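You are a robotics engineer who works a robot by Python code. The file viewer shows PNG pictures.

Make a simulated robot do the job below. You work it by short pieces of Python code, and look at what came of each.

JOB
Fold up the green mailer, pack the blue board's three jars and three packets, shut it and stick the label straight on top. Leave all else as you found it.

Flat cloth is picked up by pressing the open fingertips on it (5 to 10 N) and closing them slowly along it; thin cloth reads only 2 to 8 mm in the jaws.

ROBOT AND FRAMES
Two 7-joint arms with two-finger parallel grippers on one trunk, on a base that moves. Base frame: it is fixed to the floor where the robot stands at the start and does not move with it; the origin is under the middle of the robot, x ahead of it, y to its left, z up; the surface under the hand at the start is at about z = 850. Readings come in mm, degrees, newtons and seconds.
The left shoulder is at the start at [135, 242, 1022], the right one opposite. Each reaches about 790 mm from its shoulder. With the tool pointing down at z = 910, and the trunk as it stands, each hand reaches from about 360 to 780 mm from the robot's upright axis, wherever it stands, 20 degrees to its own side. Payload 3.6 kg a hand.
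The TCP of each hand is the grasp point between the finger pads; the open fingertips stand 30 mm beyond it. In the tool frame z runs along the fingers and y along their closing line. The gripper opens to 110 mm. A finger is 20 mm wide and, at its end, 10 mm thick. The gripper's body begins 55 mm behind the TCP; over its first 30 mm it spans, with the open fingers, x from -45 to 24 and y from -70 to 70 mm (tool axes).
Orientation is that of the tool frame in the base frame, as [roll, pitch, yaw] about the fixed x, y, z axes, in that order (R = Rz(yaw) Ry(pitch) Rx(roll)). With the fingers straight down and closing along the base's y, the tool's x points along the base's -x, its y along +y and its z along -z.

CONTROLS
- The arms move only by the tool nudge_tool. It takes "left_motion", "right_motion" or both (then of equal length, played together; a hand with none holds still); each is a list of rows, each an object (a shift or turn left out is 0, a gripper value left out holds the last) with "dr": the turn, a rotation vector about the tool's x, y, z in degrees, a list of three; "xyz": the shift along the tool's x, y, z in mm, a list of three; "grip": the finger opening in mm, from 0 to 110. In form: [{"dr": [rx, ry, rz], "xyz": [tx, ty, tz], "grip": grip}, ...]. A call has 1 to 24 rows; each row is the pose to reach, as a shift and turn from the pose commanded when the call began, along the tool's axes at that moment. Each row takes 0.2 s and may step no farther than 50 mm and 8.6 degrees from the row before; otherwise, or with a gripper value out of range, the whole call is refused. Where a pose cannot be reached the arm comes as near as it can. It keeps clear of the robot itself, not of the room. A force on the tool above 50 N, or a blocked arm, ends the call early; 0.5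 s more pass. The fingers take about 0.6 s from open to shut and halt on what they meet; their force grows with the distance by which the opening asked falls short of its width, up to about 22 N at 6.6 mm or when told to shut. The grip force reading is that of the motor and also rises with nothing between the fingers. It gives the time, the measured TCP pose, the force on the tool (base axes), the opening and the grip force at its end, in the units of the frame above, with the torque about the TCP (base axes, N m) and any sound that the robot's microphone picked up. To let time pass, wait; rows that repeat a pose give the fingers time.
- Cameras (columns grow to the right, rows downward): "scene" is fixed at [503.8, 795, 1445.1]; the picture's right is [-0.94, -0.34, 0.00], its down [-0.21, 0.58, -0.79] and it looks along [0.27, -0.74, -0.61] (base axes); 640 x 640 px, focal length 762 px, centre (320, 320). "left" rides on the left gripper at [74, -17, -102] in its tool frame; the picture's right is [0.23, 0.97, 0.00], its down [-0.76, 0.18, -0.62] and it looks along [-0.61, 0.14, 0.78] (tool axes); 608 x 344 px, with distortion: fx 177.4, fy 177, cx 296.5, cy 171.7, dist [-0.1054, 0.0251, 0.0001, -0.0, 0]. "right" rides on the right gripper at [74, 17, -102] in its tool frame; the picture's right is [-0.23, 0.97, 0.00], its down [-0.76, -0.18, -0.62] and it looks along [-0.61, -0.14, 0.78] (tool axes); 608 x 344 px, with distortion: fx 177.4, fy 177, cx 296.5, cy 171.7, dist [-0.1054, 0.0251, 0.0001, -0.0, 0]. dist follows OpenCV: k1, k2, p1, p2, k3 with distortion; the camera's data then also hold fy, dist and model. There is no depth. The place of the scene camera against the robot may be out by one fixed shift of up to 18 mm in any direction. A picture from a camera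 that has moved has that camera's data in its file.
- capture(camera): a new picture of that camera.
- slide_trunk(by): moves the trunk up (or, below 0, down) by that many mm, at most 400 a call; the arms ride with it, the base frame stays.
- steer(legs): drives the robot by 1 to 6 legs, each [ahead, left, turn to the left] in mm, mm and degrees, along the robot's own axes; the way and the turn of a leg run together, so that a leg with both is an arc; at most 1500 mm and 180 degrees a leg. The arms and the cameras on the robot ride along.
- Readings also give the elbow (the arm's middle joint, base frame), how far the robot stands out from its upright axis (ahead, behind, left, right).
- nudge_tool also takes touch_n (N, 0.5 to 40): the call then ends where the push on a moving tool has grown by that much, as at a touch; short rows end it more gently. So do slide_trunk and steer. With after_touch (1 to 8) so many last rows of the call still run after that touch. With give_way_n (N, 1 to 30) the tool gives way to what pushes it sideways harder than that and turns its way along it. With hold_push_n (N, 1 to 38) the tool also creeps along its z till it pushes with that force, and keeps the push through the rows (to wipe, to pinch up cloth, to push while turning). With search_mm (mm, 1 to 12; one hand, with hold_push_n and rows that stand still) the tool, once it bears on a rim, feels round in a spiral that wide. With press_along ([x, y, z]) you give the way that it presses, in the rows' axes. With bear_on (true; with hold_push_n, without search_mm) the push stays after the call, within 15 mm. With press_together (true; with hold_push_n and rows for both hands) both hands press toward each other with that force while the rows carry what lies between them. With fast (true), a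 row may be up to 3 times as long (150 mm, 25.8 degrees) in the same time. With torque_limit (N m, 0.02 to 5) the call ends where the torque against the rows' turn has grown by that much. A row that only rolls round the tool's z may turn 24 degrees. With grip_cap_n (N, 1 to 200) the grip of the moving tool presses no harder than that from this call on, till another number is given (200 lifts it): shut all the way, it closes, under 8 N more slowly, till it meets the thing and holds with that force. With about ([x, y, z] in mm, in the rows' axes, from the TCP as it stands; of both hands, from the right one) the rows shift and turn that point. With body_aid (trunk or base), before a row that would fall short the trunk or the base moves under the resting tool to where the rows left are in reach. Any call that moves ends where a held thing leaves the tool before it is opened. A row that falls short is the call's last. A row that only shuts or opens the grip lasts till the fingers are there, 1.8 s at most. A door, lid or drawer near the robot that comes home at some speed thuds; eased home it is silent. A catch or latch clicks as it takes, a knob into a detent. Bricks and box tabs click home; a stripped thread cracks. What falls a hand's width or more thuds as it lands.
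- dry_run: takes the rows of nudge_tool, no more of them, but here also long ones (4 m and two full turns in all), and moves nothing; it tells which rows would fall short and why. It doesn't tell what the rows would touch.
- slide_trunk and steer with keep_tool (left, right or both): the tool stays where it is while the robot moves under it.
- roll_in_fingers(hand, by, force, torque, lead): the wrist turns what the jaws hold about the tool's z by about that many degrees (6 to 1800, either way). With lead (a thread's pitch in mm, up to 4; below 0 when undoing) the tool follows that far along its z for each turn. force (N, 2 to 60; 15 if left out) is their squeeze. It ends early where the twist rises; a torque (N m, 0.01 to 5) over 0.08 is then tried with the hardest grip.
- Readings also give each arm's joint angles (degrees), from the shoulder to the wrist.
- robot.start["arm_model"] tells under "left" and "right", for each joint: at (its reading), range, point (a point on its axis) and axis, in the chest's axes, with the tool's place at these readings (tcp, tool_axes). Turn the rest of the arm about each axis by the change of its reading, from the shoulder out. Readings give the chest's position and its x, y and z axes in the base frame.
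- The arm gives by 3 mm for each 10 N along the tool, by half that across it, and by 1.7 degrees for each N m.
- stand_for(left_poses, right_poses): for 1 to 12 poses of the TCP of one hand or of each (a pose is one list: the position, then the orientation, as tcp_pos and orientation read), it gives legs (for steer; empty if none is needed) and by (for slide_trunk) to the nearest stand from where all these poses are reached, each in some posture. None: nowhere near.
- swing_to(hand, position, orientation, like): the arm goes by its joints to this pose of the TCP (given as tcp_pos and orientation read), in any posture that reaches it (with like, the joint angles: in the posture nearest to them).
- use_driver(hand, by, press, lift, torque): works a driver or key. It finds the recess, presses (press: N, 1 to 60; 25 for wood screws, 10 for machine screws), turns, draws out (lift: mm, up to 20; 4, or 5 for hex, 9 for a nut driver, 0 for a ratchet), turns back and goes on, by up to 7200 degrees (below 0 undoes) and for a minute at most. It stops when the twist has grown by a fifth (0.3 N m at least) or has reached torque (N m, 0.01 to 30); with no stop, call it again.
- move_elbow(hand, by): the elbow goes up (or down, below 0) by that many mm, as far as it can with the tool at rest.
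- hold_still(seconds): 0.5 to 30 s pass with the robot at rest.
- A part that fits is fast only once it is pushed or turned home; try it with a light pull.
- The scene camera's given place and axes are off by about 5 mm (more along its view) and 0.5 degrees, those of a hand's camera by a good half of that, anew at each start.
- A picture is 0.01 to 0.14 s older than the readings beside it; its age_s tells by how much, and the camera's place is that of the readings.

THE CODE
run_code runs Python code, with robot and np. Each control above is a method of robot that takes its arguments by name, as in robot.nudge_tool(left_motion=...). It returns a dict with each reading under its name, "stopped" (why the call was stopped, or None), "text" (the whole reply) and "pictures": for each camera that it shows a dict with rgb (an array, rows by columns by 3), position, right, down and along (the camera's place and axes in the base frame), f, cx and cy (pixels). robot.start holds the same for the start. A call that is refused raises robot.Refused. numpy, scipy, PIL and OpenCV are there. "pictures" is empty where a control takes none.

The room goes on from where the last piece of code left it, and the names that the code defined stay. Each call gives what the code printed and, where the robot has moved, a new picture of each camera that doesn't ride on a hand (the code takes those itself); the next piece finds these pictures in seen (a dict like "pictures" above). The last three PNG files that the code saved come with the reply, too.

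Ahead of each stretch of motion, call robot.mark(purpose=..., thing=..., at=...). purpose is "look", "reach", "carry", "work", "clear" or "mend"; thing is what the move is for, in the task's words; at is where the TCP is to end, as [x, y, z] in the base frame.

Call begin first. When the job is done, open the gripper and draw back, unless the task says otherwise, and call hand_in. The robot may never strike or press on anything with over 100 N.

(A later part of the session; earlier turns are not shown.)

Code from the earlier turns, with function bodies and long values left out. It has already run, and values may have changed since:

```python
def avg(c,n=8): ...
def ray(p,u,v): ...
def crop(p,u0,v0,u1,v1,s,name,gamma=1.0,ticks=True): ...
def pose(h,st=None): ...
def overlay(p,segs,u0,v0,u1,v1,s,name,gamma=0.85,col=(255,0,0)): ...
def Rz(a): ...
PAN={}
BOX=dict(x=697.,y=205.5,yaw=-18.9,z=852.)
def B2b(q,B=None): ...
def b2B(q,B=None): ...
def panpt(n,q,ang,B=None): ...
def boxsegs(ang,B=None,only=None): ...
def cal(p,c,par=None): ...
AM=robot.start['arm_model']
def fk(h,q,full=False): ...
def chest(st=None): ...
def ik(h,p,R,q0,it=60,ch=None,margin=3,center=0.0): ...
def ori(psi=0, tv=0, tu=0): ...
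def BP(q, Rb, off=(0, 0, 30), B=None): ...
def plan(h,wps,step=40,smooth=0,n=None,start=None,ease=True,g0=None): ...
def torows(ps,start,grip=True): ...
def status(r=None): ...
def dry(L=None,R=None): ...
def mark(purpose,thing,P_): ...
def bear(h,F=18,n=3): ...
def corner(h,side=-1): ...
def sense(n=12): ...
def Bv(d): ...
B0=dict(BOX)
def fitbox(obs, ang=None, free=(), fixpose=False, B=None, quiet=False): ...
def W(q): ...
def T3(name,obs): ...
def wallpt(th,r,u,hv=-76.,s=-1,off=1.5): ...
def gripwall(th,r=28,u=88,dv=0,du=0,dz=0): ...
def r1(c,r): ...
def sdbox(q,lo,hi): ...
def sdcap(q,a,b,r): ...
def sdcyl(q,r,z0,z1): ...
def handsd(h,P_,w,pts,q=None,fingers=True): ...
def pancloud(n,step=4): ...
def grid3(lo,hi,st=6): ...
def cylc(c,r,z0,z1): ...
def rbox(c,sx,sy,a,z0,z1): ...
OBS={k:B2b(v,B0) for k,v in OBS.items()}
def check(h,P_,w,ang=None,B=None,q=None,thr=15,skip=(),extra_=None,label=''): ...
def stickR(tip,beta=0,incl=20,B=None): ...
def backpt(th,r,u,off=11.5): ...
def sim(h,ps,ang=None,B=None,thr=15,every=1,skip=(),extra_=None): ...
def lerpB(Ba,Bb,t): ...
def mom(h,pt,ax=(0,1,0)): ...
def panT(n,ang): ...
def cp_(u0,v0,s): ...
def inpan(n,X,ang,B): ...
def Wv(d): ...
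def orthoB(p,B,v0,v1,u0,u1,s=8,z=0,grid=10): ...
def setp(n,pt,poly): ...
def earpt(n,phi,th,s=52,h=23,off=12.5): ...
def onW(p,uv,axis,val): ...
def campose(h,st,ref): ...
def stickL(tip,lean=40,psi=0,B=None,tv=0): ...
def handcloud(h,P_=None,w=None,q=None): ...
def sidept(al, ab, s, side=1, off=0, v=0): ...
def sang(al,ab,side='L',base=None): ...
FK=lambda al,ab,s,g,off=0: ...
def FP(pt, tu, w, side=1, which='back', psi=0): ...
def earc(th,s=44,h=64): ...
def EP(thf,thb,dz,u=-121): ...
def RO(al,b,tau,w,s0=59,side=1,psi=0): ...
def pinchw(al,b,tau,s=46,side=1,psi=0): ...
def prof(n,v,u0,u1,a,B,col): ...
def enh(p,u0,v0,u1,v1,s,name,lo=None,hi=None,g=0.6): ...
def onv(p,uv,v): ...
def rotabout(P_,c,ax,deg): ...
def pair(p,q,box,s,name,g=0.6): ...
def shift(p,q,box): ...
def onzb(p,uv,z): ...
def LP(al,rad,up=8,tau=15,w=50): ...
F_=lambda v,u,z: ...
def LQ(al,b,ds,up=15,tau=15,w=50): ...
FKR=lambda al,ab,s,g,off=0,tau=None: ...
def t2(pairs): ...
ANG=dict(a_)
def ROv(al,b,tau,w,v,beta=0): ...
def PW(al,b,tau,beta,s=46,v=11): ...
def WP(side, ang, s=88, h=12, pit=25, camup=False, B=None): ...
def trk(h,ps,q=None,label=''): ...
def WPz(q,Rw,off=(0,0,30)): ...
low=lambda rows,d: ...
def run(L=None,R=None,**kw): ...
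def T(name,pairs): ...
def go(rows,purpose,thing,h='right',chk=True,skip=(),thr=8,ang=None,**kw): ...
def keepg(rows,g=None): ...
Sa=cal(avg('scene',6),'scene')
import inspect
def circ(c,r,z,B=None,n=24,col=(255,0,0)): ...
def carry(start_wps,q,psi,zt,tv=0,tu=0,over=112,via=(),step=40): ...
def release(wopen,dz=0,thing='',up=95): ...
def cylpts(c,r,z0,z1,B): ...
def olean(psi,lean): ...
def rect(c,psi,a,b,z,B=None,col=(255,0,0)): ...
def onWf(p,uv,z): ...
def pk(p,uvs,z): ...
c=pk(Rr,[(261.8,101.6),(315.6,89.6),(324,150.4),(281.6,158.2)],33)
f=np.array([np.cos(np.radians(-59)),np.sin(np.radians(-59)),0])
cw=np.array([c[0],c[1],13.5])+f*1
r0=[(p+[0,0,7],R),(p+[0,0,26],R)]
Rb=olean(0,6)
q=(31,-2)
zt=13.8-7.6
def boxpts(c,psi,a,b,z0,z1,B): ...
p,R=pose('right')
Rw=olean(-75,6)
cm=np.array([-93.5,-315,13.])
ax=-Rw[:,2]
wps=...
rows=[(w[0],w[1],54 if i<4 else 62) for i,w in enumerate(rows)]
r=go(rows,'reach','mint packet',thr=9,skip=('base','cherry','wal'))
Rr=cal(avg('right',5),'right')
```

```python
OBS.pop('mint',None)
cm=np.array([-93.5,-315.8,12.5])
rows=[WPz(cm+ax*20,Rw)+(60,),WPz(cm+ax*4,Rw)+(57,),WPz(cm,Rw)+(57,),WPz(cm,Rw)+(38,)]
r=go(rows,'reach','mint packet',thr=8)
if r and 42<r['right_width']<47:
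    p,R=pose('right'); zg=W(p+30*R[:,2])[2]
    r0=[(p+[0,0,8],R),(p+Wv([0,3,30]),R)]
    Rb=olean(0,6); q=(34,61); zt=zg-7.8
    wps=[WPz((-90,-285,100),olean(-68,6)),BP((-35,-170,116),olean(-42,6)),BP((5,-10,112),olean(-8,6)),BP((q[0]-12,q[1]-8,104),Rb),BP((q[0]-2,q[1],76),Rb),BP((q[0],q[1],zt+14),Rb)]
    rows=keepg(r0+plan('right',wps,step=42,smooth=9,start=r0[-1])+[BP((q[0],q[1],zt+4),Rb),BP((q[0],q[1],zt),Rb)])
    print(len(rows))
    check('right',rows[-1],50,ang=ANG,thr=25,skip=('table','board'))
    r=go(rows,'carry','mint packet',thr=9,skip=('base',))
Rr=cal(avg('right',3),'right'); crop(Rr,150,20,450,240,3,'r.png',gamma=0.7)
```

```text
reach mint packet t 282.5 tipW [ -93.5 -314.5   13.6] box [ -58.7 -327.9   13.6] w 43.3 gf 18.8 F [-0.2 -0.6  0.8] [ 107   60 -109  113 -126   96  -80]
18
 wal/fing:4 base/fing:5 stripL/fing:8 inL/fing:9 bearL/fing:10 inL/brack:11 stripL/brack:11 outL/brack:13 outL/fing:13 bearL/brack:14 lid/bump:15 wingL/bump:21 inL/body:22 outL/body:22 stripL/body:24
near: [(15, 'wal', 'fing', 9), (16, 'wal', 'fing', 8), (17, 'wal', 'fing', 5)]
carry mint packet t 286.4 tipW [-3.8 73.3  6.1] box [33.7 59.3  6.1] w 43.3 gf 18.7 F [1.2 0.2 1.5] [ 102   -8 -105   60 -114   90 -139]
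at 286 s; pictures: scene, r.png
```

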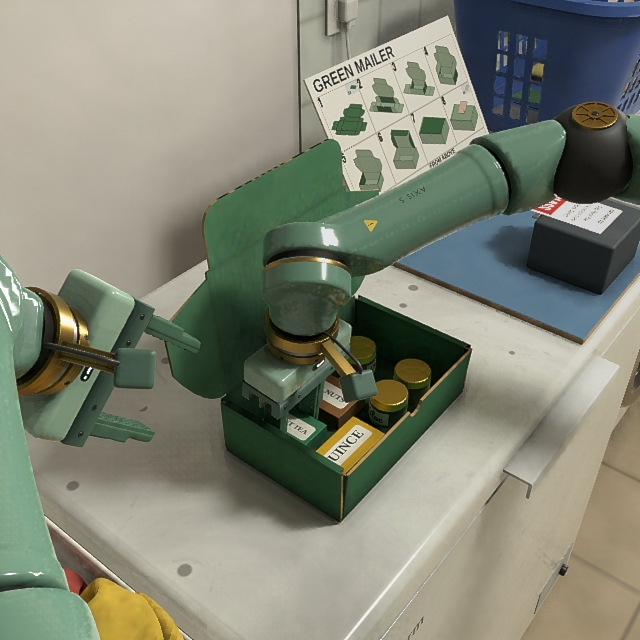

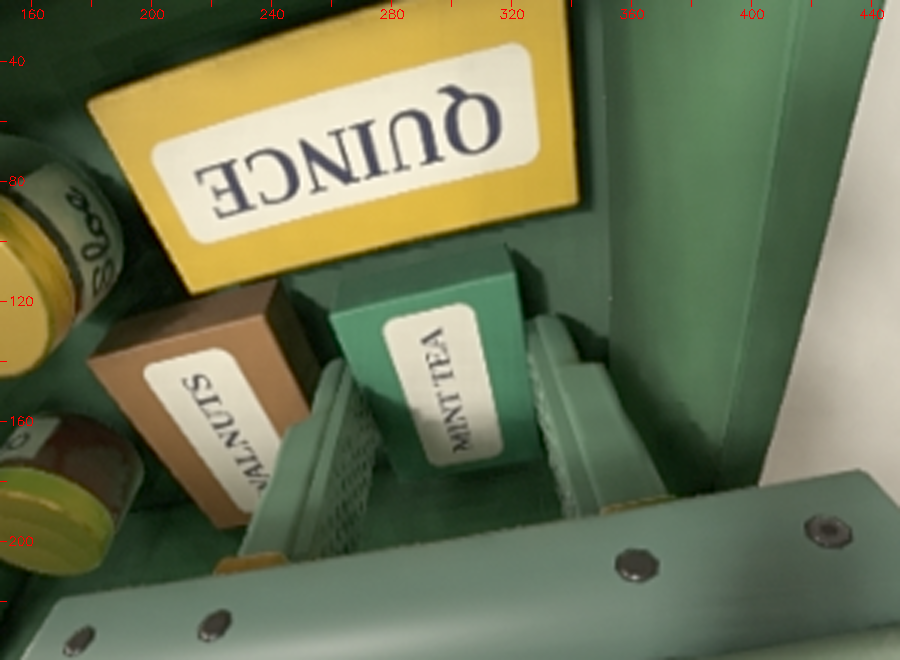

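```python
print(ANG); print(BOX,B0)
for k,v in PAN.items(): print(k,v)
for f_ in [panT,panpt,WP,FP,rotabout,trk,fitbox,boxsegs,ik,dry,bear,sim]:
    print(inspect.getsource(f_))
status()
```

```text
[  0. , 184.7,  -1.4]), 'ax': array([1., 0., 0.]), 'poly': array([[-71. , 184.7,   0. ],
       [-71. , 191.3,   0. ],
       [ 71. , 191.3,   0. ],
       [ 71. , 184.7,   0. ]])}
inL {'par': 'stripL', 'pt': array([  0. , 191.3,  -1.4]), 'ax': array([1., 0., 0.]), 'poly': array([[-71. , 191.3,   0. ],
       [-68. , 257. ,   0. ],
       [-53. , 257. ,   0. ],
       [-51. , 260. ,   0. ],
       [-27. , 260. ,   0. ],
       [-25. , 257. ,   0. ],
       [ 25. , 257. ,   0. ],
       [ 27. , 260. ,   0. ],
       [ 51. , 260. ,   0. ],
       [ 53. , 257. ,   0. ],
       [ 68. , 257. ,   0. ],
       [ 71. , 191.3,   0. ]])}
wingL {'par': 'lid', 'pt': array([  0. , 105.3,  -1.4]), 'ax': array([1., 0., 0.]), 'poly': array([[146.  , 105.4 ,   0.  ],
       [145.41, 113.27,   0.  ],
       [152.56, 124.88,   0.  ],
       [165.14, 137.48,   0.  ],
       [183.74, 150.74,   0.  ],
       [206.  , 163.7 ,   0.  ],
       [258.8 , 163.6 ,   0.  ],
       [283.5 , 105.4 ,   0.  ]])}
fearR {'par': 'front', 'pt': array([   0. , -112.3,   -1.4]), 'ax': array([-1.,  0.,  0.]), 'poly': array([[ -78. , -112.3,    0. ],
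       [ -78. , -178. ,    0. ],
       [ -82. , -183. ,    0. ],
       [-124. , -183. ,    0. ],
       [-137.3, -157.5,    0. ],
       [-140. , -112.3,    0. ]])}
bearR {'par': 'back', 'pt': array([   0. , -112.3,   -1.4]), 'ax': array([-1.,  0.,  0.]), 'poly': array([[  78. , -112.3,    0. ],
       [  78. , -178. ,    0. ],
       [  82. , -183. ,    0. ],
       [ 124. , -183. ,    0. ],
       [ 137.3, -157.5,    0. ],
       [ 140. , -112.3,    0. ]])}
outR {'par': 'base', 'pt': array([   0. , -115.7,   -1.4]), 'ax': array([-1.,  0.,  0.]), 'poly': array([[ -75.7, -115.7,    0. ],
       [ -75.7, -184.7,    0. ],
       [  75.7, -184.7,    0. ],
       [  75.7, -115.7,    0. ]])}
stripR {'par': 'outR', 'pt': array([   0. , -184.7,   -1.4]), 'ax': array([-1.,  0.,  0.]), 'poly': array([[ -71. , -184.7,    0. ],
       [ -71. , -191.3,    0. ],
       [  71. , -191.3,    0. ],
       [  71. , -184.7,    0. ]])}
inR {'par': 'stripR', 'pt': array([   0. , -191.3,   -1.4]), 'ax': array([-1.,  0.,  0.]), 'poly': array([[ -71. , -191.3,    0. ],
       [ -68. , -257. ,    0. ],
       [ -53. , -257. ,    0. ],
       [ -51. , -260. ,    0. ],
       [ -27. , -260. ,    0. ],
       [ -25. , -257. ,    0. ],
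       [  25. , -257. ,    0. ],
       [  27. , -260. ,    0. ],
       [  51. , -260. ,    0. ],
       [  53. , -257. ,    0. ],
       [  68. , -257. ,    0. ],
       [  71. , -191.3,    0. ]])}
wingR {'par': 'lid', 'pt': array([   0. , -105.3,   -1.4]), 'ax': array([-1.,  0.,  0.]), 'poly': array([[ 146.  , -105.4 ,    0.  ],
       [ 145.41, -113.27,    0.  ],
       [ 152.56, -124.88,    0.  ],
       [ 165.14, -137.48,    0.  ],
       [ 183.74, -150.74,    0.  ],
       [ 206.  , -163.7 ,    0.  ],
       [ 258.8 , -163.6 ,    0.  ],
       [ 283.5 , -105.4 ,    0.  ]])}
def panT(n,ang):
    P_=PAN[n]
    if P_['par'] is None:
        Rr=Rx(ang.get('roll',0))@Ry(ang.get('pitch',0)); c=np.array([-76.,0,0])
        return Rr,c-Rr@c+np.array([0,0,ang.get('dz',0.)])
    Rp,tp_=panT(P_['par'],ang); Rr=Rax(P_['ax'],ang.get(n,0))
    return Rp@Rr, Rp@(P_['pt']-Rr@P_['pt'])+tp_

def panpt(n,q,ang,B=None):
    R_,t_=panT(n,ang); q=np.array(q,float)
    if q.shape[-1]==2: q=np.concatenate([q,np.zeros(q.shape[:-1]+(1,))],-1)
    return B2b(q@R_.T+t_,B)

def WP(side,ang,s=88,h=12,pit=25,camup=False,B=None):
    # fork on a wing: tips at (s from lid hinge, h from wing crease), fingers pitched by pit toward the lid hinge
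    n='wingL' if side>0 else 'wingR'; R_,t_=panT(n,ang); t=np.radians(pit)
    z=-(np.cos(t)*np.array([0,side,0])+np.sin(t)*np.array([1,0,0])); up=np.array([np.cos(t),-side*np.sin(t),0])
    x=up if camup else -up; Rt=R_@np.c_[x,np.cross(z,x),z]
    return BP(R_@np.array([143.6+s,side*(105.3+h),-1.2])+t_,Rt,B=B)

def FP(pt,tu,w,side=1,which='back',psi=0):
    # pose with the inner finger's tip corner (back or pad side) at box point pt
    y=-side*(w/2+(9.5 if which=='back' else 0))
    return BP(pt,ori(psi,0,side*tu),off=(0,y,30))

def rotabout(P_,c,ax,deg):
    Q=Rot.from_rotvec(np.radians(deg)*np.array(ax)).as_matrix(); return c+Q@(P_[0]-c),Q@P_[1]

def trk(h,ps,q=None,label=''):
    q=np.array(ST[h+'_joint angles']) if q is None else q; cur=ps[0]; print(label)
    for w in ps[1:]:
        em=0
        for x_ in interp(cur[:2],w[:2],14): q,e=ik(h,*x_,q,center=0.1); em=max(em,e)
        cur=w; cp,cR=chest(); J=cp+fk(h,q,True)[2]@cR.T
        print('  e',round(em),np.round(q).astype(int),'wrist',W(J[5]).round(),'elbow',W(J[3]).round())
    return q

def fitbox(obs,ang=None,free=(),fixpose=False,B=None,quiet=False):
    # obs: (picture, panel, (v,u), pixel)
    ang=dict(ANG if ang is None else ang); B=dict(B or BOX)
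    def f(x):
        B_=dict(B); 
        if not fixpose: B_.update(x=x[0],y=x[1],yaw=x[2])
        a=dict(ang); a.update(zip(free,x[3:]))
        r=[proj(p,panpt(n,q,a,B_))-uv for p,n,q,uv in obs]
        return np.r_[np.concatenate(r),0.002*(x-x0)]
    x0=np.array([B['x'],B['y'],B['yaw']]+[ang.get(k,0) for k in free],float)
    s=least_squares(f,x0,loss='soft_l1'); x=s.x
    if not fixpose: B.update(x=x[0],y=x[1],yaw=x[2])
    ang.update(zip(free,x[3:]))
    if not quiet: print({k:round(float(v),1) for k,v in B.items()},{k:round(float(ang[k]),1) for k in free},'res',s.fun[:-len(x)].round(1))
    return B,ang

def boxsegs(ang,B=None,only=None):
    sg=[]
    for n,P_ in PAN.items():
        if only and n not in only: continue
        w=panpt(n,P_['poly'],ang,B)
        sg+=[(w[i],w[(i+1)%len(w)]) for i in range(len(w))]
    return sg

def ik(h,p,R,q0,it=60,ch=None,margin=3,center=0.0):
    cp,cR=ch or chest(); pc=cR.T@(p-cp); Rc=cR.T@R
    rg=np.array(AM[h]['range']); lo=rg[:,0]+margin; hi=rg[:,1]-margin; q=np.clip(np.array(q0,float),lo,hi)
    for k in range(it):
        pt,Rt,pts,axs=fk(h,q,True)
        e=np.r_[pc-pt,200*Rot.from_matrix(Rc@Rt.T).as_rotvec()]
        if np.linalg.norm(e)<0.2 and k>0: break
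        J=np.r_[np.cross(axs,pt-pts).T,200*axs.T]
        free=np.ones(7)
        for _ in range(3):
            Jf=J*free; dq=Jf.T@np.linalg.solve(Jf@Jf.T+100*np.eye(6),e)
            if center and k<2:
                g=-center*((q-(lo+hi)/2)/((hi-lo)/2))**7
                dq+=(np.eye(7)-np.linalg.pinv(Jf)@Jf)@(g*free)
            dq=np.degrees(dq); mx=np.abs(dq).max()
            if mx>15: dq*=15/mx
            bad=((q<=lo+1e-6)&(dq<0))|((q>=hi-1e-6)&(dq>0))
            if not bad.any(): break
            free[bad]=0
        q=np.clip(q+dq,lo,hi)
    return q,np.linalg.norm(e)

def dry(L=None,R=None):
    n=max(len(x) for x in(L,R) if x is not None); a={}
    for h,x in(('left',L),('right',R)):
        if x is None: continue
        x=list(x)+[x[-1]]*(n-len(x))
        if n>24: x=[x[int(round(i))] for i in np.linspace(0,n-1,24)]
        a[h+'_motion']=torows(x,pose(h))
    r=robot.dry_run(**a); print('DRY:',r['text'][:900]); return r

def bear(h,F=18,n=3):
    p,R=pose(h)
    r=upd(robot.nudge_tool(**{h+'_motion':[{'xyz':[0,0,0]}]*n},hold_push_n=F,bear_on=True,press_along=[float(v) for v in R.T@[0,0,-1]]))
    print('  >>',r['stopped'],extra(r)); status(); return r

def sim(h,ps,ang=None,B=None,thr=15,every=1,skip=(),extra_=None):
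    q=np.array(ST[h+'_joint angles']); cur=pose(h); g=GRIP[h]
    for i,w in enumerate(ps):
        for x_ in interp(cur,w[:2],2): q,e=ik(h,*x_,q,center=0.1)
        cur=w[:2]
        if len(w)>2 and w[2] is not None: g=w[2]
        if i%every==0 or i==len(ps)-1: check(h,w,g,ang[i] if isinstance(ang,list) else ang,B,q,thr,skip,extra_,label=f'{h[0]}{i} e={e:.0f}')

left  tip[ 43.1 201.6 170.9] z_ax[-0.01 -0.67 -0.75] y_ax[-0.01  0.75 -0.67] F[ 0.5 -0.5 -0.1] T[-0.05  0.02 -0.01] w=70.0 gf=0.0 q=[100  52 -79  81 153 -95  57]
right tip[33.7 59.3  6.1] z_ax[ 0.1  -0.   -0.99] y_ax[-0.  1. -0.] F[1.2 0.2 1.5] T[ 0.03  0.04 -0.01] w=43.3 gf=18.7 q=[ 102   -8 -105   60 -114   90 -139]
at 286 s; pictures: none, as the robot has not moved
```

```python
print(ANG); print(BOX,B0)
for k in PAN:
    if k in('base','front','back','lid','flap','tuck','outL'): print(k,PAN[k])
print(list(PAN))
crop(Sa,300,20,510,270,5,'card.png',ticks=False)
```

```text
{'front': 85, 'back': 84.5, 'bearR': 90, 'fearR': 90, 'fearL': 90, 'bearL': 90, 'outL': 90, 'stripL': 90, 'inL': 90, 'outR': 90, 'stripR': 90, 'inR': 90}
{'x': np.float64(666.7109777710351), 'y': np.float64(232.81335341651706), 'yaw': np.float64(-18.41013184866872), 'z': np.float64(852.5552510649005)} {'x': np.float64(697.405636753045), 'y': np.float64(207.74313389492482), 'yaw': np.float64(-18.80733666690442), 'z': np.float64(852.5552510649005)}
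base {'par': None, 'pt': None, 'ax': None, 'poly': array([[ -73.5, -115.7,    0. ],
       [  73.5, -115.7,    0. ],
       [  73.5,  115.7,    0. ],
       [ -73.5,  115.7,    0. ]])}
front {'par': 'base', 'pt': array([-73.5,   0. ,  -1.4]), 'ax': array([0., 1., 0.]), 'poly': array([[ -73.5, -113. ,    0. ],
       [-142.2, -113. ,    0. ],
       [-142.2,  -10. ,    0. ],
       [-134. ,   -7. ,    0. ],
       [-131. ,    0. ,    0. ],
       [-134. ,    7. ,    0. ],
       [-142.2,   10. ,    0. ],
       [-142.2,  113. ,    0. ],
       [ -73.5,  113. ,    0. ]])}
back {'par': 'base', 'pt': array([73.5,  0. , -1.4]), 'ax': array([ 0., -1.,  0.]), 'poly': array([[  73.5, -113. ,    0. ],
       [ 143.6, -113. ,    0. ],
       [ 143.6,  113. ,    0. ],
       [  73.5,  113. ,    0. ]])}
lid {'par': 'back', 'pt': array([143.6,   0. ,  -1.4]), 'ax': array([ 0., -1.,  0.]), 'poly': array([[ 143.6, -105.3,    0. ],
       [ 286. , -105.3,    0. ],
       [ 286. ,  105.3,    0. ],
       [ 143.6,  105.3,    0. ]])}
tuck {'par': 'lid', 'pt': array([286. ,   0. ,  -1.4]), 'ax': array([ 0., -1.,  0.]), 'poly': array([[ 286., -102.,    0.],
       [ 328., -102.,    0.],
       [ 341.,  -96.,    0.],
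       [ 347.,  -84.,    0.],
       [ 347.,   84.,    0.],
       [ 341.,   96.,    0.],
       [ 328.,  102.,    0.],
       [ 286.,  102.,    0.]])}
outL {'par': 'base', 'pt': array([  0. , 115.7,  -1.4]), 'ax': array([1., 0., 0.]), 'poly': array([[-75.7, 115.7,   0. ],
       [-75.7, 184.7,   0. ],
       [ 75.7, 184.7,   0. ],
       [ 75.7, 115.7,   0. ]])}
['base', 'front', 'back', 'lid', 'tuck', 'fearL', 'bearL', 'outL', 'stripL', 'inL', 'wingL', 'fearR', 'bearR', 'outR', 'stripR', 'inR', 'wingR']
at 286 s; pictures: card.png
```

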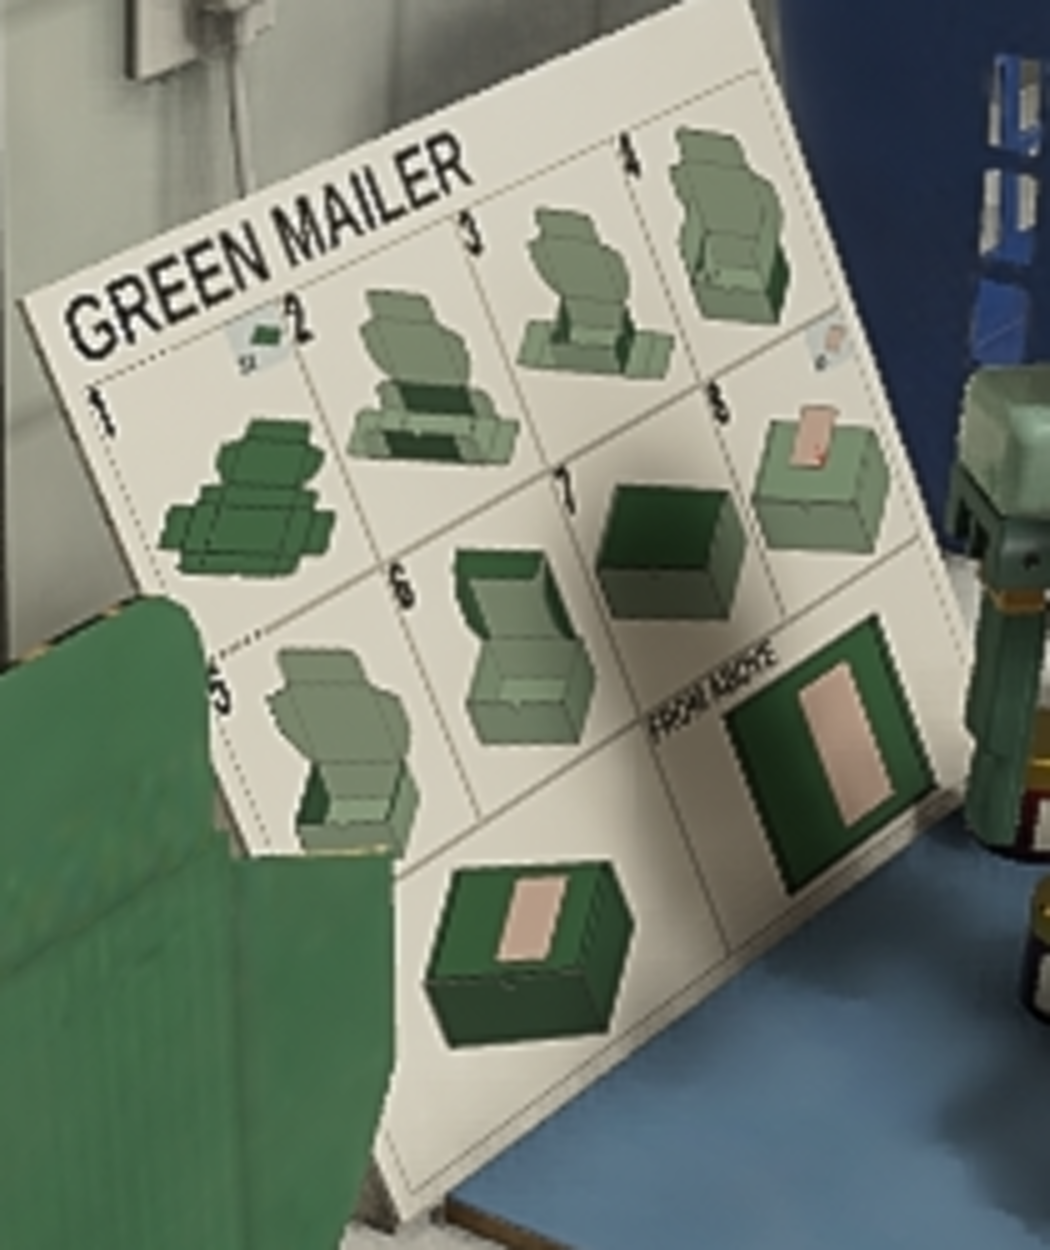

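```python
from scipy.optimize import least_squares
def AA(**k): a=dict(ANG); a.update(k); return a
def wr2d(th,b=42,aA=-22,cl=0.0):
    # local (a along lid up from crease, n to the front); returns centre, phi, w
    t=np.radians(th); d=np.array([np.cos(t),np.sin(t)]); nn=np.array([-np.sin(t),np.cos(t)])
    Bc=np.array([0,-1.4])+b*d-0.9*nn
    def f(x):
        ca,cn,ph,w=x; y=np.array([np.cos(ph),np.sin(ph)]); xx=np.array([-np.sin(ph),np.cos(ph)]); c=np.array([ca,cn])
        cb=c+y*w/2+xx*9.5; A1=c-y*w/2-xx*9.5; A2=A1-y*8.5
        return np.r_[cb-Bc,min(A1[1],A2[1])-cl,A1[0]-aA]
    x=least_squares(f,[10,0,np.radians(th*0.7-18),55]).x
    return x[:2],np.degrees(x[2]),x[3]
for th in(0,15,30,50,70,90,100,110,120): print(th,[np.round(v,1) for v in wr2d(th)])
def WR(c,ph,u,ang=None,pitch=0,flip=False):
    ang=ang or ANG; R_,t_=panT('lid',ang); p_=np.radians(ph)
    y=np.array([np.cos(p_),0,np.sin(p_)]); z=np.array([0,-1.,0]); x=np.array([-np.sin(p_),0,np.cos(p_)])
    if flip: x=-x
    Rt=R_@np.c_[x,np.cross(z,x),z]
    return BP(R_@np.array([286+c[0],u,c[1]])+t_,Rt)
c0,ph0,w0=wr2d(0)
L=[pose('left'),WR((10,-1),-28,135),WR((10,-1),-28,85)]+[WR(*wr2d(t)[:2],85) for t in(30,70,110)]+[WR(*wr2d(60)[:2],185)]
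for cu in(False,True):
    def back(P_,d): return (P_[0]-d*P_[1][:,2],P_[1])
    F=[back(WP(1,AA(),68,20,43,cu),75)]+[WP(1,AA(wingL=w),68,20,43,cu) for w in(0,45,97)]+[WP(1,AA(wingL=97,back=90,lid=l),68,20,43,cu) for l in(20,40)]
    trk('left',L+F,label=f'left camup {cu}')
F=[back(WP(-1,AA(),68,20,43,True),75)]+[WP(-1,AA(wingR=w),68,20,43,True) for w in(0,45,97)]+[WP(-1,AA(wingR=97,back=90,lid=l),68,20,43,True) for l in(20,40)]
trk('right',[pose('right'),BP((20,40,120),olean(-10,6)),BP((10,-150,150),ori(-70,0,-30))]+F,label='right')
```

```text
0 [array([10. , -1.2]), np.float64(-19.3), np.float64(61.2)]
15 [array([9.4, 4.3]), np.float64(-9.6), np.float64(60.5)]
30 [array([7.4, 9.4]), np.float64(-0.2), np.float64(58.8)]
50 [array([ 2.8, 15.9]), np.float64(10.6), np.float64(54.1)]
70 [array([-3.4, 20.4]), np.float64(21.1), np.float64(47.2)]
90 [array([-10.5,  22.5]), np.float64(31.3), np.float64(38.4)]
100 [array([-14.2,  22.6]), np.float64(36.4), np.float64(33.4)]
110 [array([-17.8,  22. ]), np.float64(41.3), np.float64(28.0)]
120 [array([-21.1,  20.8]), np.float64(46.2), np.float64(22.4)]
left camup False
  e 0 [  67   27  -24   59  158 -104   84] wrist [ 55. 370. 220.] elbow [-226.  372.  152.]
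  e 0 [  64   17  -13   63  144 -104   90] wrist [ 55. 320. 220.] elbow [-220.  326.  130.]
  e 0 [  61   12   -3   67  138 -112   70] wrist [ 45. 320. 219.] elbow [-224.  302.  112.]
  e 0 [  58    9    2   71  136 -117   52] wrist [ 33. 319. 209.] elbow [-232.  289.   96.]
  e 0 [  56    7    6   72  135 -120   33] wrist [ 30. 319. 195.] elbow [-237.  279.   89.]
  e 0 [  62   22    0   61  153 -125   57] wrist [ 34. 419. 212.] elbow [-235.  357.  126.]
  e 0 [  81   23  -21   56  142 -144   -3] wrist [ 66. 356. 336.] elbow [-195.  355.  212.]
  e 0 [  74   21  -26   63  132 -129  -11] wrist [ 62. 301. 286.] elbow [-202.  342.  175.]
  e 0 [  61   32  -30  105   95 -102   34] wrist [-65. 247. 298.] elbow [-252.  393.  132.]
  e 0 [  76   23  -57  111   82 -137  118] wrist [-115.   96.  303.] elbow [-202.  342.  176.]
  e 0 [  69   31  -73  128   44 -127  125] wrist [-208.   96.  212.] elbow [-233.  376.  144.]
  e 0 [  62   33  -86  127    6 -119  130] wrist [-242.   95.  120.] elbow [-260.  384.  112.]
left camup True
  e 0 [  67   27  -24   59  158 -104   84] wrist [ 55. 370. 220.] elbow [-226.  372.  152.]
  e 0 [  64   17  -13   63  144 -104   90] wrist [ 55. 320. 220.] elbow [-220.  326.  130.]
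  e 0 [  61   12   -3   67  138 -112   70] wrist [ 45. 320. 219.] elbow [-224.  302.  112.]
  e 0 [  58    9    2   71  136 -117   52] wrist [ 33. 319. 209.] elbow [-232.  289.   96.]
  e 0 [  56    7    6   72  135 -120   33] wrist [ 30. 319. 195.] elbow [-237.  279.   89.]
  e 0 [  62   22    0   61  153 -125   57] wrist [ 34. 419. 212.] elbow [-235.  357.  126.]
  e 0 [  88   33  -48   56  149 -122  161] wrist [ 66. 356. 336.] elbow [-206.  392.  246.]
  e 0 [  83   32  -54   63  142 -107  155] wrist [ 62. 301. 285.] elbow [-207.  384.  219.]
  e 7 [ 140   36 -144  103  141  -19  169] wrist [-59. 252. 297.] elbow [-259.  410.  434.]
  e 152 [ 134   32 -144  105  161    8  169] wrist [-66. 227. 247.] elbow [-235.  392.  414.]
  e 152 [ 59  27 -63 129 128 126  25] wrist [-208.   96.  212.] elbow [-254.  359.  102.]
  e 0 [ 45  30 -69 127 105 105  44] wrist [-242.   96.  120.] elbow [-308.  370.   56.]
right
  e 0 [ 115   -3 -102   67 -109  100 -133] wrist [-40.  58. 339.] elbow [-173. -199.  357.]
  e 0 [103  45 -84  94 -94  90 -89] wrist [ -25. -246.  340.] elbow [-233. -444.  300.]
  e 0 [102  36 -81  58 -81 102 -97] wrist [  71. -326.  336.] elbow [-205. -404.  295.]
  e 0 [ 95  33 -79  63 -81  90 -89] wrist [  66. -272.  286.] elbow [-198. -390.  265.]
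  e 0 [  98   46  -83  105 -115   61    1] wrist [ -62. -219.  298.] elbow [-237. -449.  276.]
  e 0 [ 117   24 -105  108 -150   95   67] wrist [-114.  -70.  303.] elbow [-187. -344.  359.]
  e 9 [ 142   -5 -144  124 -161   85  130] wrist [-204.  -62.  219.] elbow [-227. -199.  473.]
  e 55 [ 139  -20 -144  122 -161  106  135] wrist [-242.  -22.  173.] elbow [-234. -121.  445.]
at 286 s; pictures: none, as the robot has not moved
```

```python
def back(P_,d): return (P_[0]-d*P_[1][:,2],P_[1])
def lidang(lam,**k):
    b=min(90,180-lam); return AA(back=b,lid=180-lam-b,**k)
pre=[BP((20,40,120),olean(-10,6)),BP((10,-150,150),ori(-70,0,-30))]
for p0,p1,wg in((43,43,97),(43,55,95),(43,62,95),(50,65,93)):
    F=[back(WP(-1,AA(),68,20,p0,True),75)]+[WP(-1,AA(wingR=w),68,20,p0,True) for w in(0,25,50,75,wg)]+[WP(-1,lidang(l,wingR=wg),68,20,np.interp(l,[50,90],[p1,p0]),True) for l in(85,75,65,57,50,45)]
    print(p0,p1,wg); dry(R=pre+F)
L=[WR((10,-1),-28,135),WR((10,-1),-28,85)]+[WR(*wr2d(t)[:2],85) for t in(30,70,110)]+[WR(*wr2d(60)[:2],185)]
F=[back(WP(1,AA(),68,20,43,False),75)]+[WP(1,AA(wingL=w),68,20,43,False) for w in(0,25,50,75,97)]+[WP(1,lidang(l,wingL=97),68,20,43,False) for l in(85,70,60,50)]
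dry(L=L+F)
```

```text
43 43 97
DRY: right hand would fall short: row 8, 9, 10, 11, 12, 13, 14 (row 8: joint 7 at its end (1 is at the shoulder); short by 7.0 mm and 158.0 degrees; another posture of the arm reaches the last pose; with body_aid the robot looks for a place from which the rows are in reach)
43 55 95
DRY: right hand would fall short: row 8, 9, 10, 11, 12, 13, 14 (row 8: joint 7 at its end (1 is at the shoulder); short by 8.0 mm and 159.0 degrees; another posture of the arm reaches the last pose; with body_aid the robot looks for a place from which the rows are in reach)
43 62 95
DRY: right hand would fall short: row 8, 9, 10, 11, 12, 13, 14 (row 8: joint 7 at its end (1 is at the shoulder); short by 8.0 mm and 159.0 degrees; another posture of the arm reaches the last pose; with body_aid the robot looks for a place from which the rows are in reach)
50 65 93
DRY: right hand would fall short: row 8, 9, 10, 11, 12, 13, 14 (row 8: joint 7 at its end (1 is at the shoulder); short by 6.0 mm and 160.0 degrees; another posture of the arm reaches the last pose; with body_aid the robot looks for a place from which the rows are in reach)
DRY: left hand would fall short: row 5, 11, 12, 13, 14, 15, 16 (row 5: the arm would meet the other arm; short by 8.0 mm and 11.0 degrees; another posture of the arm reaches the last pose; with body_aid the robot looks for a place from which the rows are in reach)
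at 286 s; pictures: scene
```

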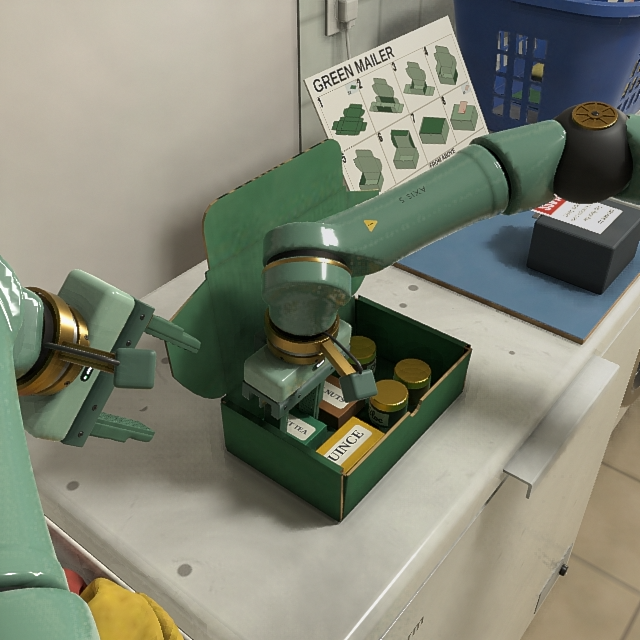

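```python
def unwrap(rows):
    prev=np.zeros(3)
    for r_ in rows:
        v=np.array(r_['dr']); n=np.linalg.norm(v)
        if n>1e-6:
            c=[v/n*(n+360*k) for k in(-1,0,1)]; v=min(c,key=lambda x:np.linalg.norm(x-prev))
        r_['dr']=[float(x) for x in v]; prev=v
    return rows
def dry1(h,ps):
    t=robot.dry_run(**{h+'_motion':unwrap(torows(ps,pose(h)))})['text']; print(t[:420]); return t
for p0,p1,wg in((43,43,97),(43,55,95),(43,62,95),(50,65,93)):
    F=[back(WP(-1,AA(),68,20,p0,True),75)]+[WP(-1,AA(wingR=w),68,20,p0,True) for w in(0,25,50,75,wg)]+[WP(-1,lidang(l,wingR=wg),68,20,np.interp(l,[50,90],[p1,p0]),True) for l in(85,75,65,57,50,45)]
    print(p0,p1,wg); dry1('right',pre+F)
```

```text
43 43 97
right hand would fall short: row 11, 12, 13, 14 (row 11: joint 3, 5 at its end (1 is at the shoulder); short by 9.0 mm and 5.0 degrees; another posture of the arm reaches the last pose; with body_aid the robot looks for a place from which the rows are in reach)
43 55 95
right hand would fall short: row 12, 13, 14 (row 12: joint 3, 5 at its end (1 is at the shoulder); short by 13.0 mm and 8.0 degrees; another posture of the arm reaches the last pose; with body_aid the robot looks for a place from which the rows are in reach)
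43 62 95
right hand would fall short: row 12, 13, 14 (row 12: joint 3, 5 at its end (1 is at the shoulder); short by 4.0 mm and 1.0 degrees; another posture of the arm reaches the last pose; with body_aid the robot looks for a place from which the rows are in reach)
50 65 93
right hand would fall short: row 13, 14 (row 13: joint 3, 5 at its end (1 is at the shoulder); short by 10.0 mm and 4.0 degrees; another posture of the arm reaches the last pose; with body_aid the robot looks for a place from which the rows are in reach)
at 286 s; pictures: scene
```

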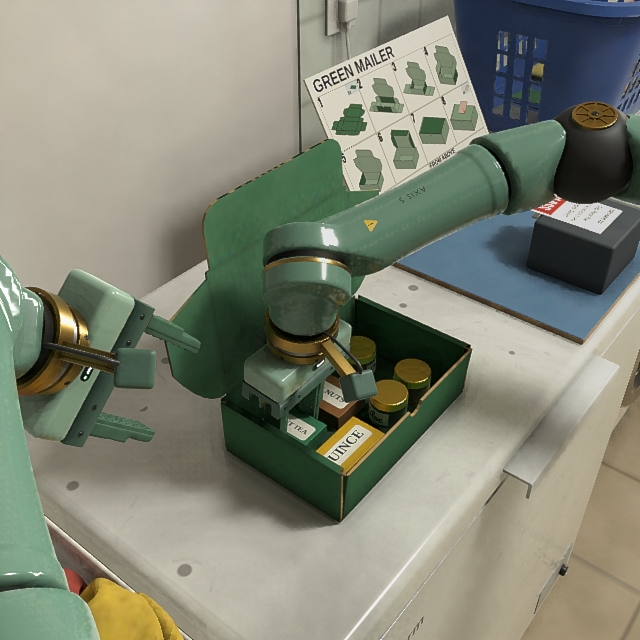

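```python
def postures(h,P_,ch=None,n=120,seed=0):
    rg=np.array(AM[h]['range']); rng=np.random.default_rng(seed); out=[]
    cp,cR=ch or chest()
    for i in range(n):
        q,e=ik(h,P_[0],P_[1],rg[:,0]+rng.random(7)*(rg[:,1]-rg[:,0]),it=40,ch=ch)
        if e<1: out.append((q,W(cp+fk(h,q,True)[2][3]@cR.T)))
    return out
def showp(h,P_,ch=None,n=100):
    o=postures(h,P_,ch,n)
    for sg in(1,-1):
        g=sorted([x for x in o if np.sign(x[0][5])==sg],key=lambda x:x[0][2])
        for x in [g[int(i)] for i in np.unique(np.linspace(0,len(g)-1,6).round())] if g else []: print('   ',np.round(x[0]).astype(int),x[1].round())
print('w0'); showp('right',WP(-1,AA(),68,20,43,True))
print('w95'); showp('right',WP(-1,AA(wingR=95),68,20,43,True))
for l,p_ in((70,43),(50,43),(50,62)):
    print(l,p_); showp('right',WP(-1,lidang(l,wingR=95),68,20,p_,True))
```

```text
w0
    [ 125   23 -144   64  -15   74 -112] [-196. -347.  385.]
    [ 116   30 -121   63  -39   76 -100] [-197. -377.  346.]
    [ 93  33 -74  63 -86  93 -88] [-198. -388.  255.]
    [  85   29  -56   63 -104  103  -89] [-197. -375.  222.]
    [  75   20  -29   64 -137  124  -98] [-195. -334.  177.]
    [ 125  -16  143   63   46  115 -159] [-187. -173.  387.]
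    [ 125   22 -144   63 -153  -74  109] [-196. -346.  385.]
    [102  34 -93  63 161 -85 138] [-198. -391.  291.]
    [ 98  33 -85  64 156 -88 142] [-198. -391.  276.]
    [  74   19  -28   64  129 -125  169] [-195. -332.  175.]
    [ 125  -16  143   63  -58 -115   97] [-187. -173.  387.]
    [ 125  -16  144   63  -60 -113   96] [-187. -176.  389.]
w95
    [ 148    4 -144  109 -116   48   99] [-244. -246.  498.]
    [ 110   26  -97  109 -156  101   60] [-185. -356.  328.]
    [ 107   27  -94  109 -159  104   57] [-184. -357.  315.]
    [ 77  20 -59 109 160 135  16] [-192. -326.  179.]
    [ 53  -7 -26 109 108 150 -36] [-250. -191.   74.]
    [ 48 -20 -16 109 101 140 -43] [-279. -129.   70.]
    [ 143   10 -137  109   88  -57  -56] [-229. -276.  478.]
    [ 121   24 -110  109   87  -88  -57] [-192. -344.  379.]
    [ 110   26  -98  109   86 -100  -58] [-185. -355.  330.]
    [  53   -6  -27  109   54 -151  -90] [-247. -198.   76.]
    [  50  -13  -21  109   41 -146 -103] [-264. -162.   70.]
    [  48  -20  -16  109   29 -140 -115] [-279. -129.   70.]
70 43
    [ 107   25 -111  126  160  118   75] [-180. -349.  307.]
    [ 104   26 -108  126  157  120   71] [-181. -354.  292.]
    [ 78  28 -82 126 138 127  42] [-207. -364.  177.]
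    [ 45  14 -50 126 121 119  10] [-286. -297.   42.]
    [ 25 -11 -30 126 117  98  -9] [-376. -172.   -2.]
    [ 20 -20 -25 126 117  90 -15] [-403. -126.    5.]
    [ 130   10 -135  126   63 -100   -9] [-193. -278.  420.]
    [ 120   18 -124  126   62 -110  -16] [-182. -319.  369.]
    [  81   28  -86  126   50 -127  -44] [-202. -365.  191.]
    [  46   15  -51  126   23 -120  -87] [-283. -301.   45.]
    [  35    4  -40  126   10 -111 -107] [-326. -246.   10.]
    [  20  -20  -25  126  -10  -90 -142] [-404. -126.    5.]
50 43
    [ 118    0 -144  124  142  140  100] [-170. -226.  358.]
    [ 66  28 -91 124 105 123  48] [-237. -366.  122.]
    [ 58  28 -82 124 105 116  46] [-260. -364.   92.]
    [ 38  22 -62 124 105  97  39] [-326. -337.   26.]
    [  6 -11 -29 124 117  50  18] [-478. -170.  -18.]
    [  1 -20 -24 124 124  41  10] [-499. -127.   -3.]
    [ 103   16 -128  124   54 -145    7] [-168. -307.  280.]
    [  77   27 -102  124   22 -131  -32] [-210. -361.  165.]
    [  55   28  -80  124    0 -114  -60] [-268. -363.   83.]
    [  42   24  -66  124  -12 -101  -77] [-312. -346.   39.]
    [  17    6  -41  124  -32  -71 -111] [-418. -258.  -22.]
    [   1  -20  -24  124  -35  -41 -149] [-498. -127.   -3.]
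50 62
    [ 113   20 -123  129  161  117   89] [-177. -328.  335.]
    [ 105   24 -115  129  154  121   78] [-179. -347.  297.]
    [ 63  27 -74 129 127 126  34] [-239. -361.  116.]
    [ 43  18 -54 129 120 117  17] [-298. -317.   38.]
    [ 19  -9 -31 129 119  93  -5] [-405. -183.  -13.]
    [ 13 -19 -25 129 120  83 -12] [-436. -128.   -2.]
    [ 125   12 -134  129   61 -109   -3] [-183. -285.  392.]
    [ 108   23 -118  129   58 -120  -17] [-178. -341.  309.]
    [  80   29  -90  129   47 -127  -40] [-206. -371.  185.]
    [  40   16  -51  129   16 -115  -89] [-310. -306.   27.]
    [  29    4  -40  129    4 -104 -110] [-359. -249.   -5.]
    [  13  -20  -25  129  -12  -82 -145] [-438. -126.   -1.]
at 286 s; pictures: none, as the robot has not moved
```

```python
r=release(49,0,'mint packet')
OBS['mint']=boxpts((33,59.5),0,44.3,60,0,21,BOX)
p,R=pose('right')
PRE_R=back(WP(-1,AA(),68,20,43,True),85)
wr_=[(p-25*R[:,2],R,49),(p-104*R[:,2],R,49),BP((8,-90,135),ori(-45,0,-14))+(36,),BP((40,-190,185),ori(-82,2,-40))+(30,),PRE_R+(30,)]
RR=plan('right',wr_,step=40,smooth=10)
RR=[(w[0],w[1],49 if i<5 else 30) for i,w in enumerate(RR)]
wl_=[WR((16,8),-28,150)+(60,)]
LL=plan('left',wl_,n=len(RR)-4,smooth=0)
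LL=[pose('left')+(None,)]*4+[(w[0],w[1],60) for w in LL]
print(len(RR),len(LL))
sim('right',RR,ang=ANG,thr=10,skip=('base','table','board','mint'))
sim('left',LL,ang=ANG,thr=14,every=3)
dry(L=LL,R=RR)
```

```text
released 49.4 [0.0, -0.3, -0.1]
18 18
r0 e=0 wal/fing:5 stripL/fing:10
r1 e=0 
r2 e=0 
r3 e=0 
r4 e=0 
r5 e=0 
r6 e=0 
r7 e=0 
r8 e=0 
r9 e=0 
r10 e=0 
r11 e=0 
r12 e=0 
r13 e=0 
r14 e=0 
r15 e=0 
r16 e=0 
r17 e=0 
l0 e=0 
l3 e=0 
l6 e=0 
l9 e=0 
l12 e=0 
l15 e=0 
l17 e=0 
DRY: every row is in reach
at 287 s; pictures: scene
```

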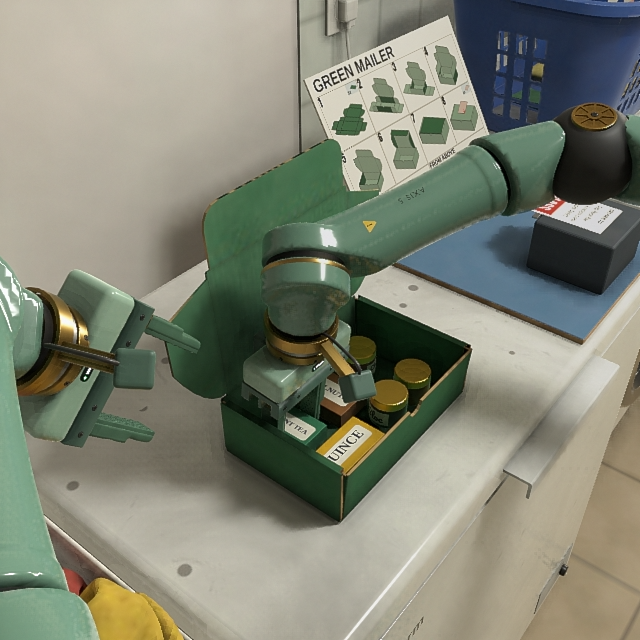

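```python
mark('reach','green mailer lid: tuck flap and wings',LL[-1]); r=run(L=LL,R=RR)
Lc=cal(avg('left',5),'left'); Rr=cal(avg('right',5),'right'); Sc=cal(avg('scene',5),'scene')
sg=boxsegs(ANG,BOX,only=('lid','tuck','wingL','wingR','back','front','stripL','stripR'))
overlay(Lc,sg,100,0,500,260,3,'l.png'); overlay(Rr,sg,100,0,500,260,3,'r.png'); overlay(Sc,sg,140,110,490,540,2.5,'s.png')
```

```text
t 291.1
left  tip[ 85.  148.5 225.5] z_ax[-0. -1. -0.] y_ax[-0.55  0.   -0.83] F[-0.9  0.3 -0.4] T[ 0.   -0.04 -0.03] w=59.7 gf=0.2 q=[  68   33  -31   62  164 -100   81]
right tip[  92.4 -187.2  193.6] z_ax[-0.06  0.73 -0.68] y_ax[ 1.  -0.  -0.1] F[-0.2  0.2  0.2] T[0.01 0.01 0.  ] w=30.5 gf=0.0 q=[101  37 -77  58 -85 105 -97]
at 291 s; pictures: scene, l.png, r.png, s.png
```

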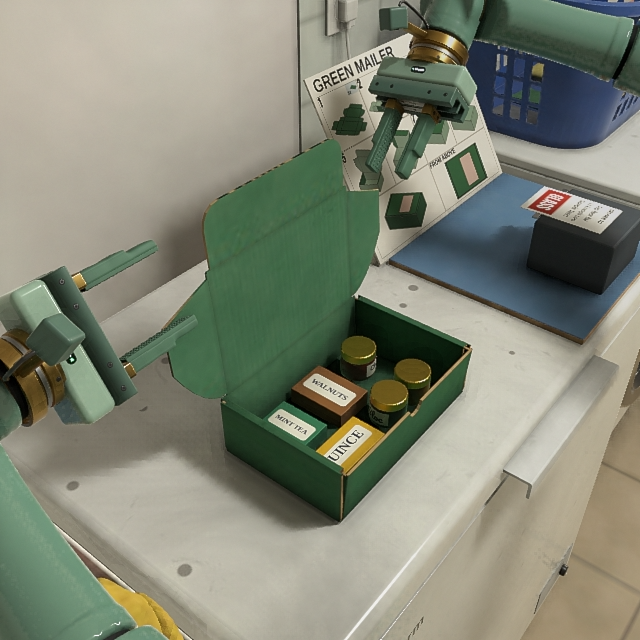

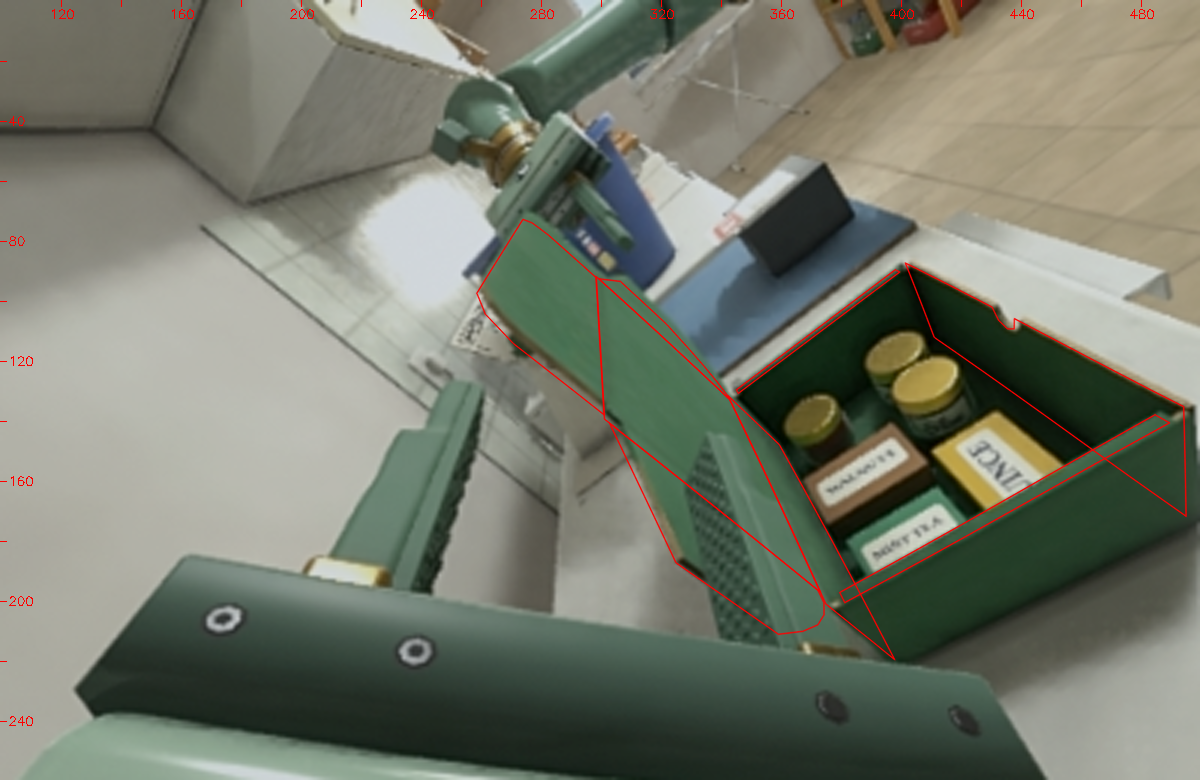

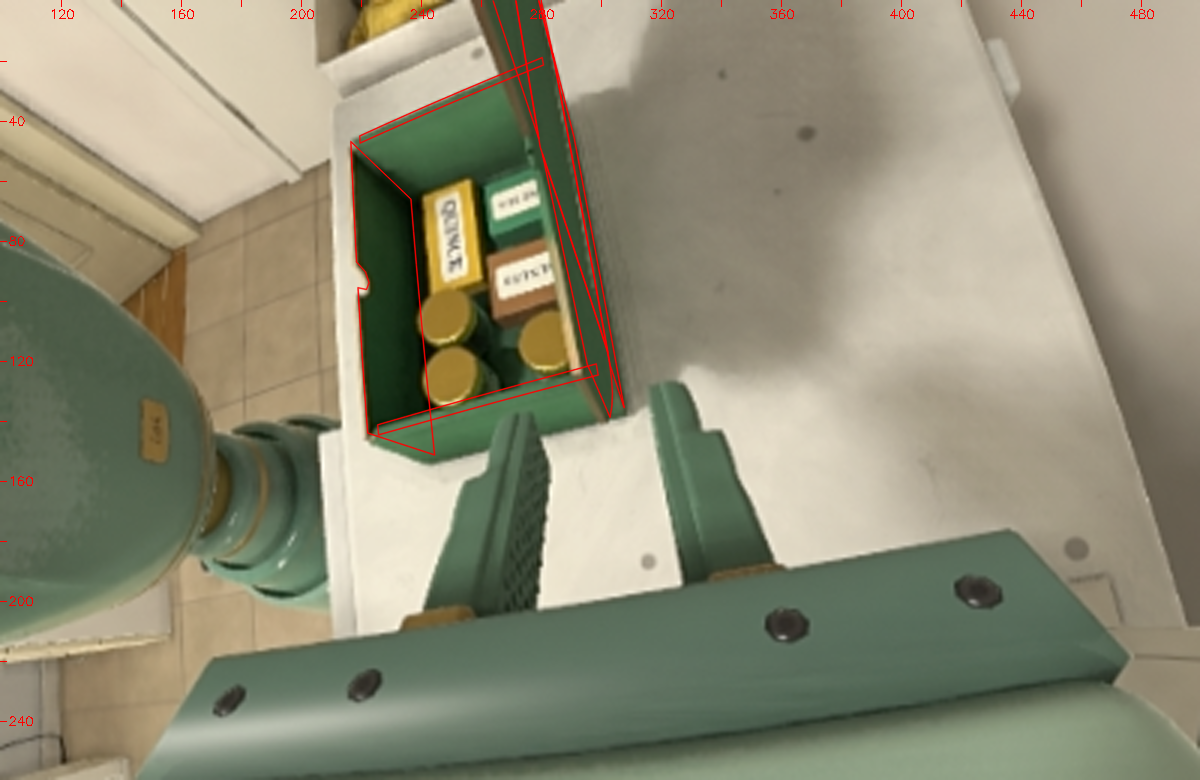

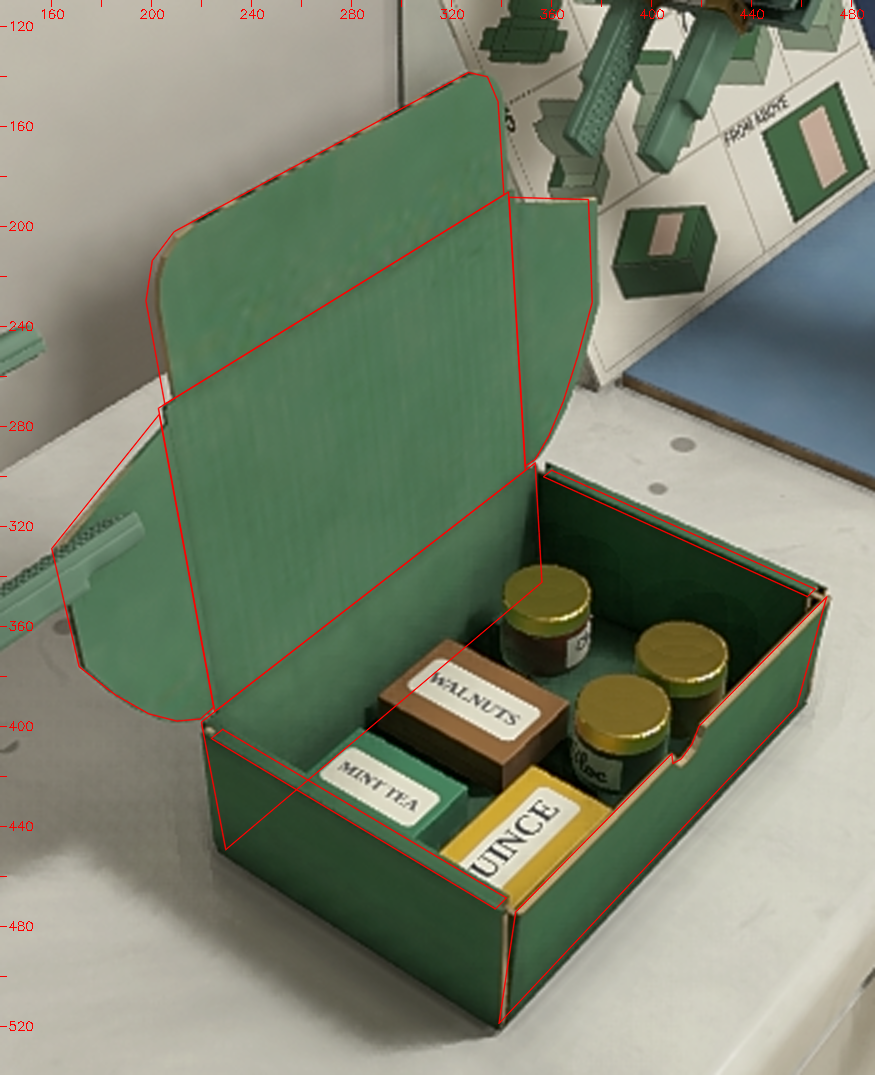

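```python
enh(Rr,240,0,340,150,7,'r.png',g=0.7); enh(Lc,250,60,370,200,7,'l.png',g=0.7); enh(Sc,150,125,390,410,4,'s.png',g=0.8)
```

```text
at 291 s; pictures: r.png, l.png, s.png
```

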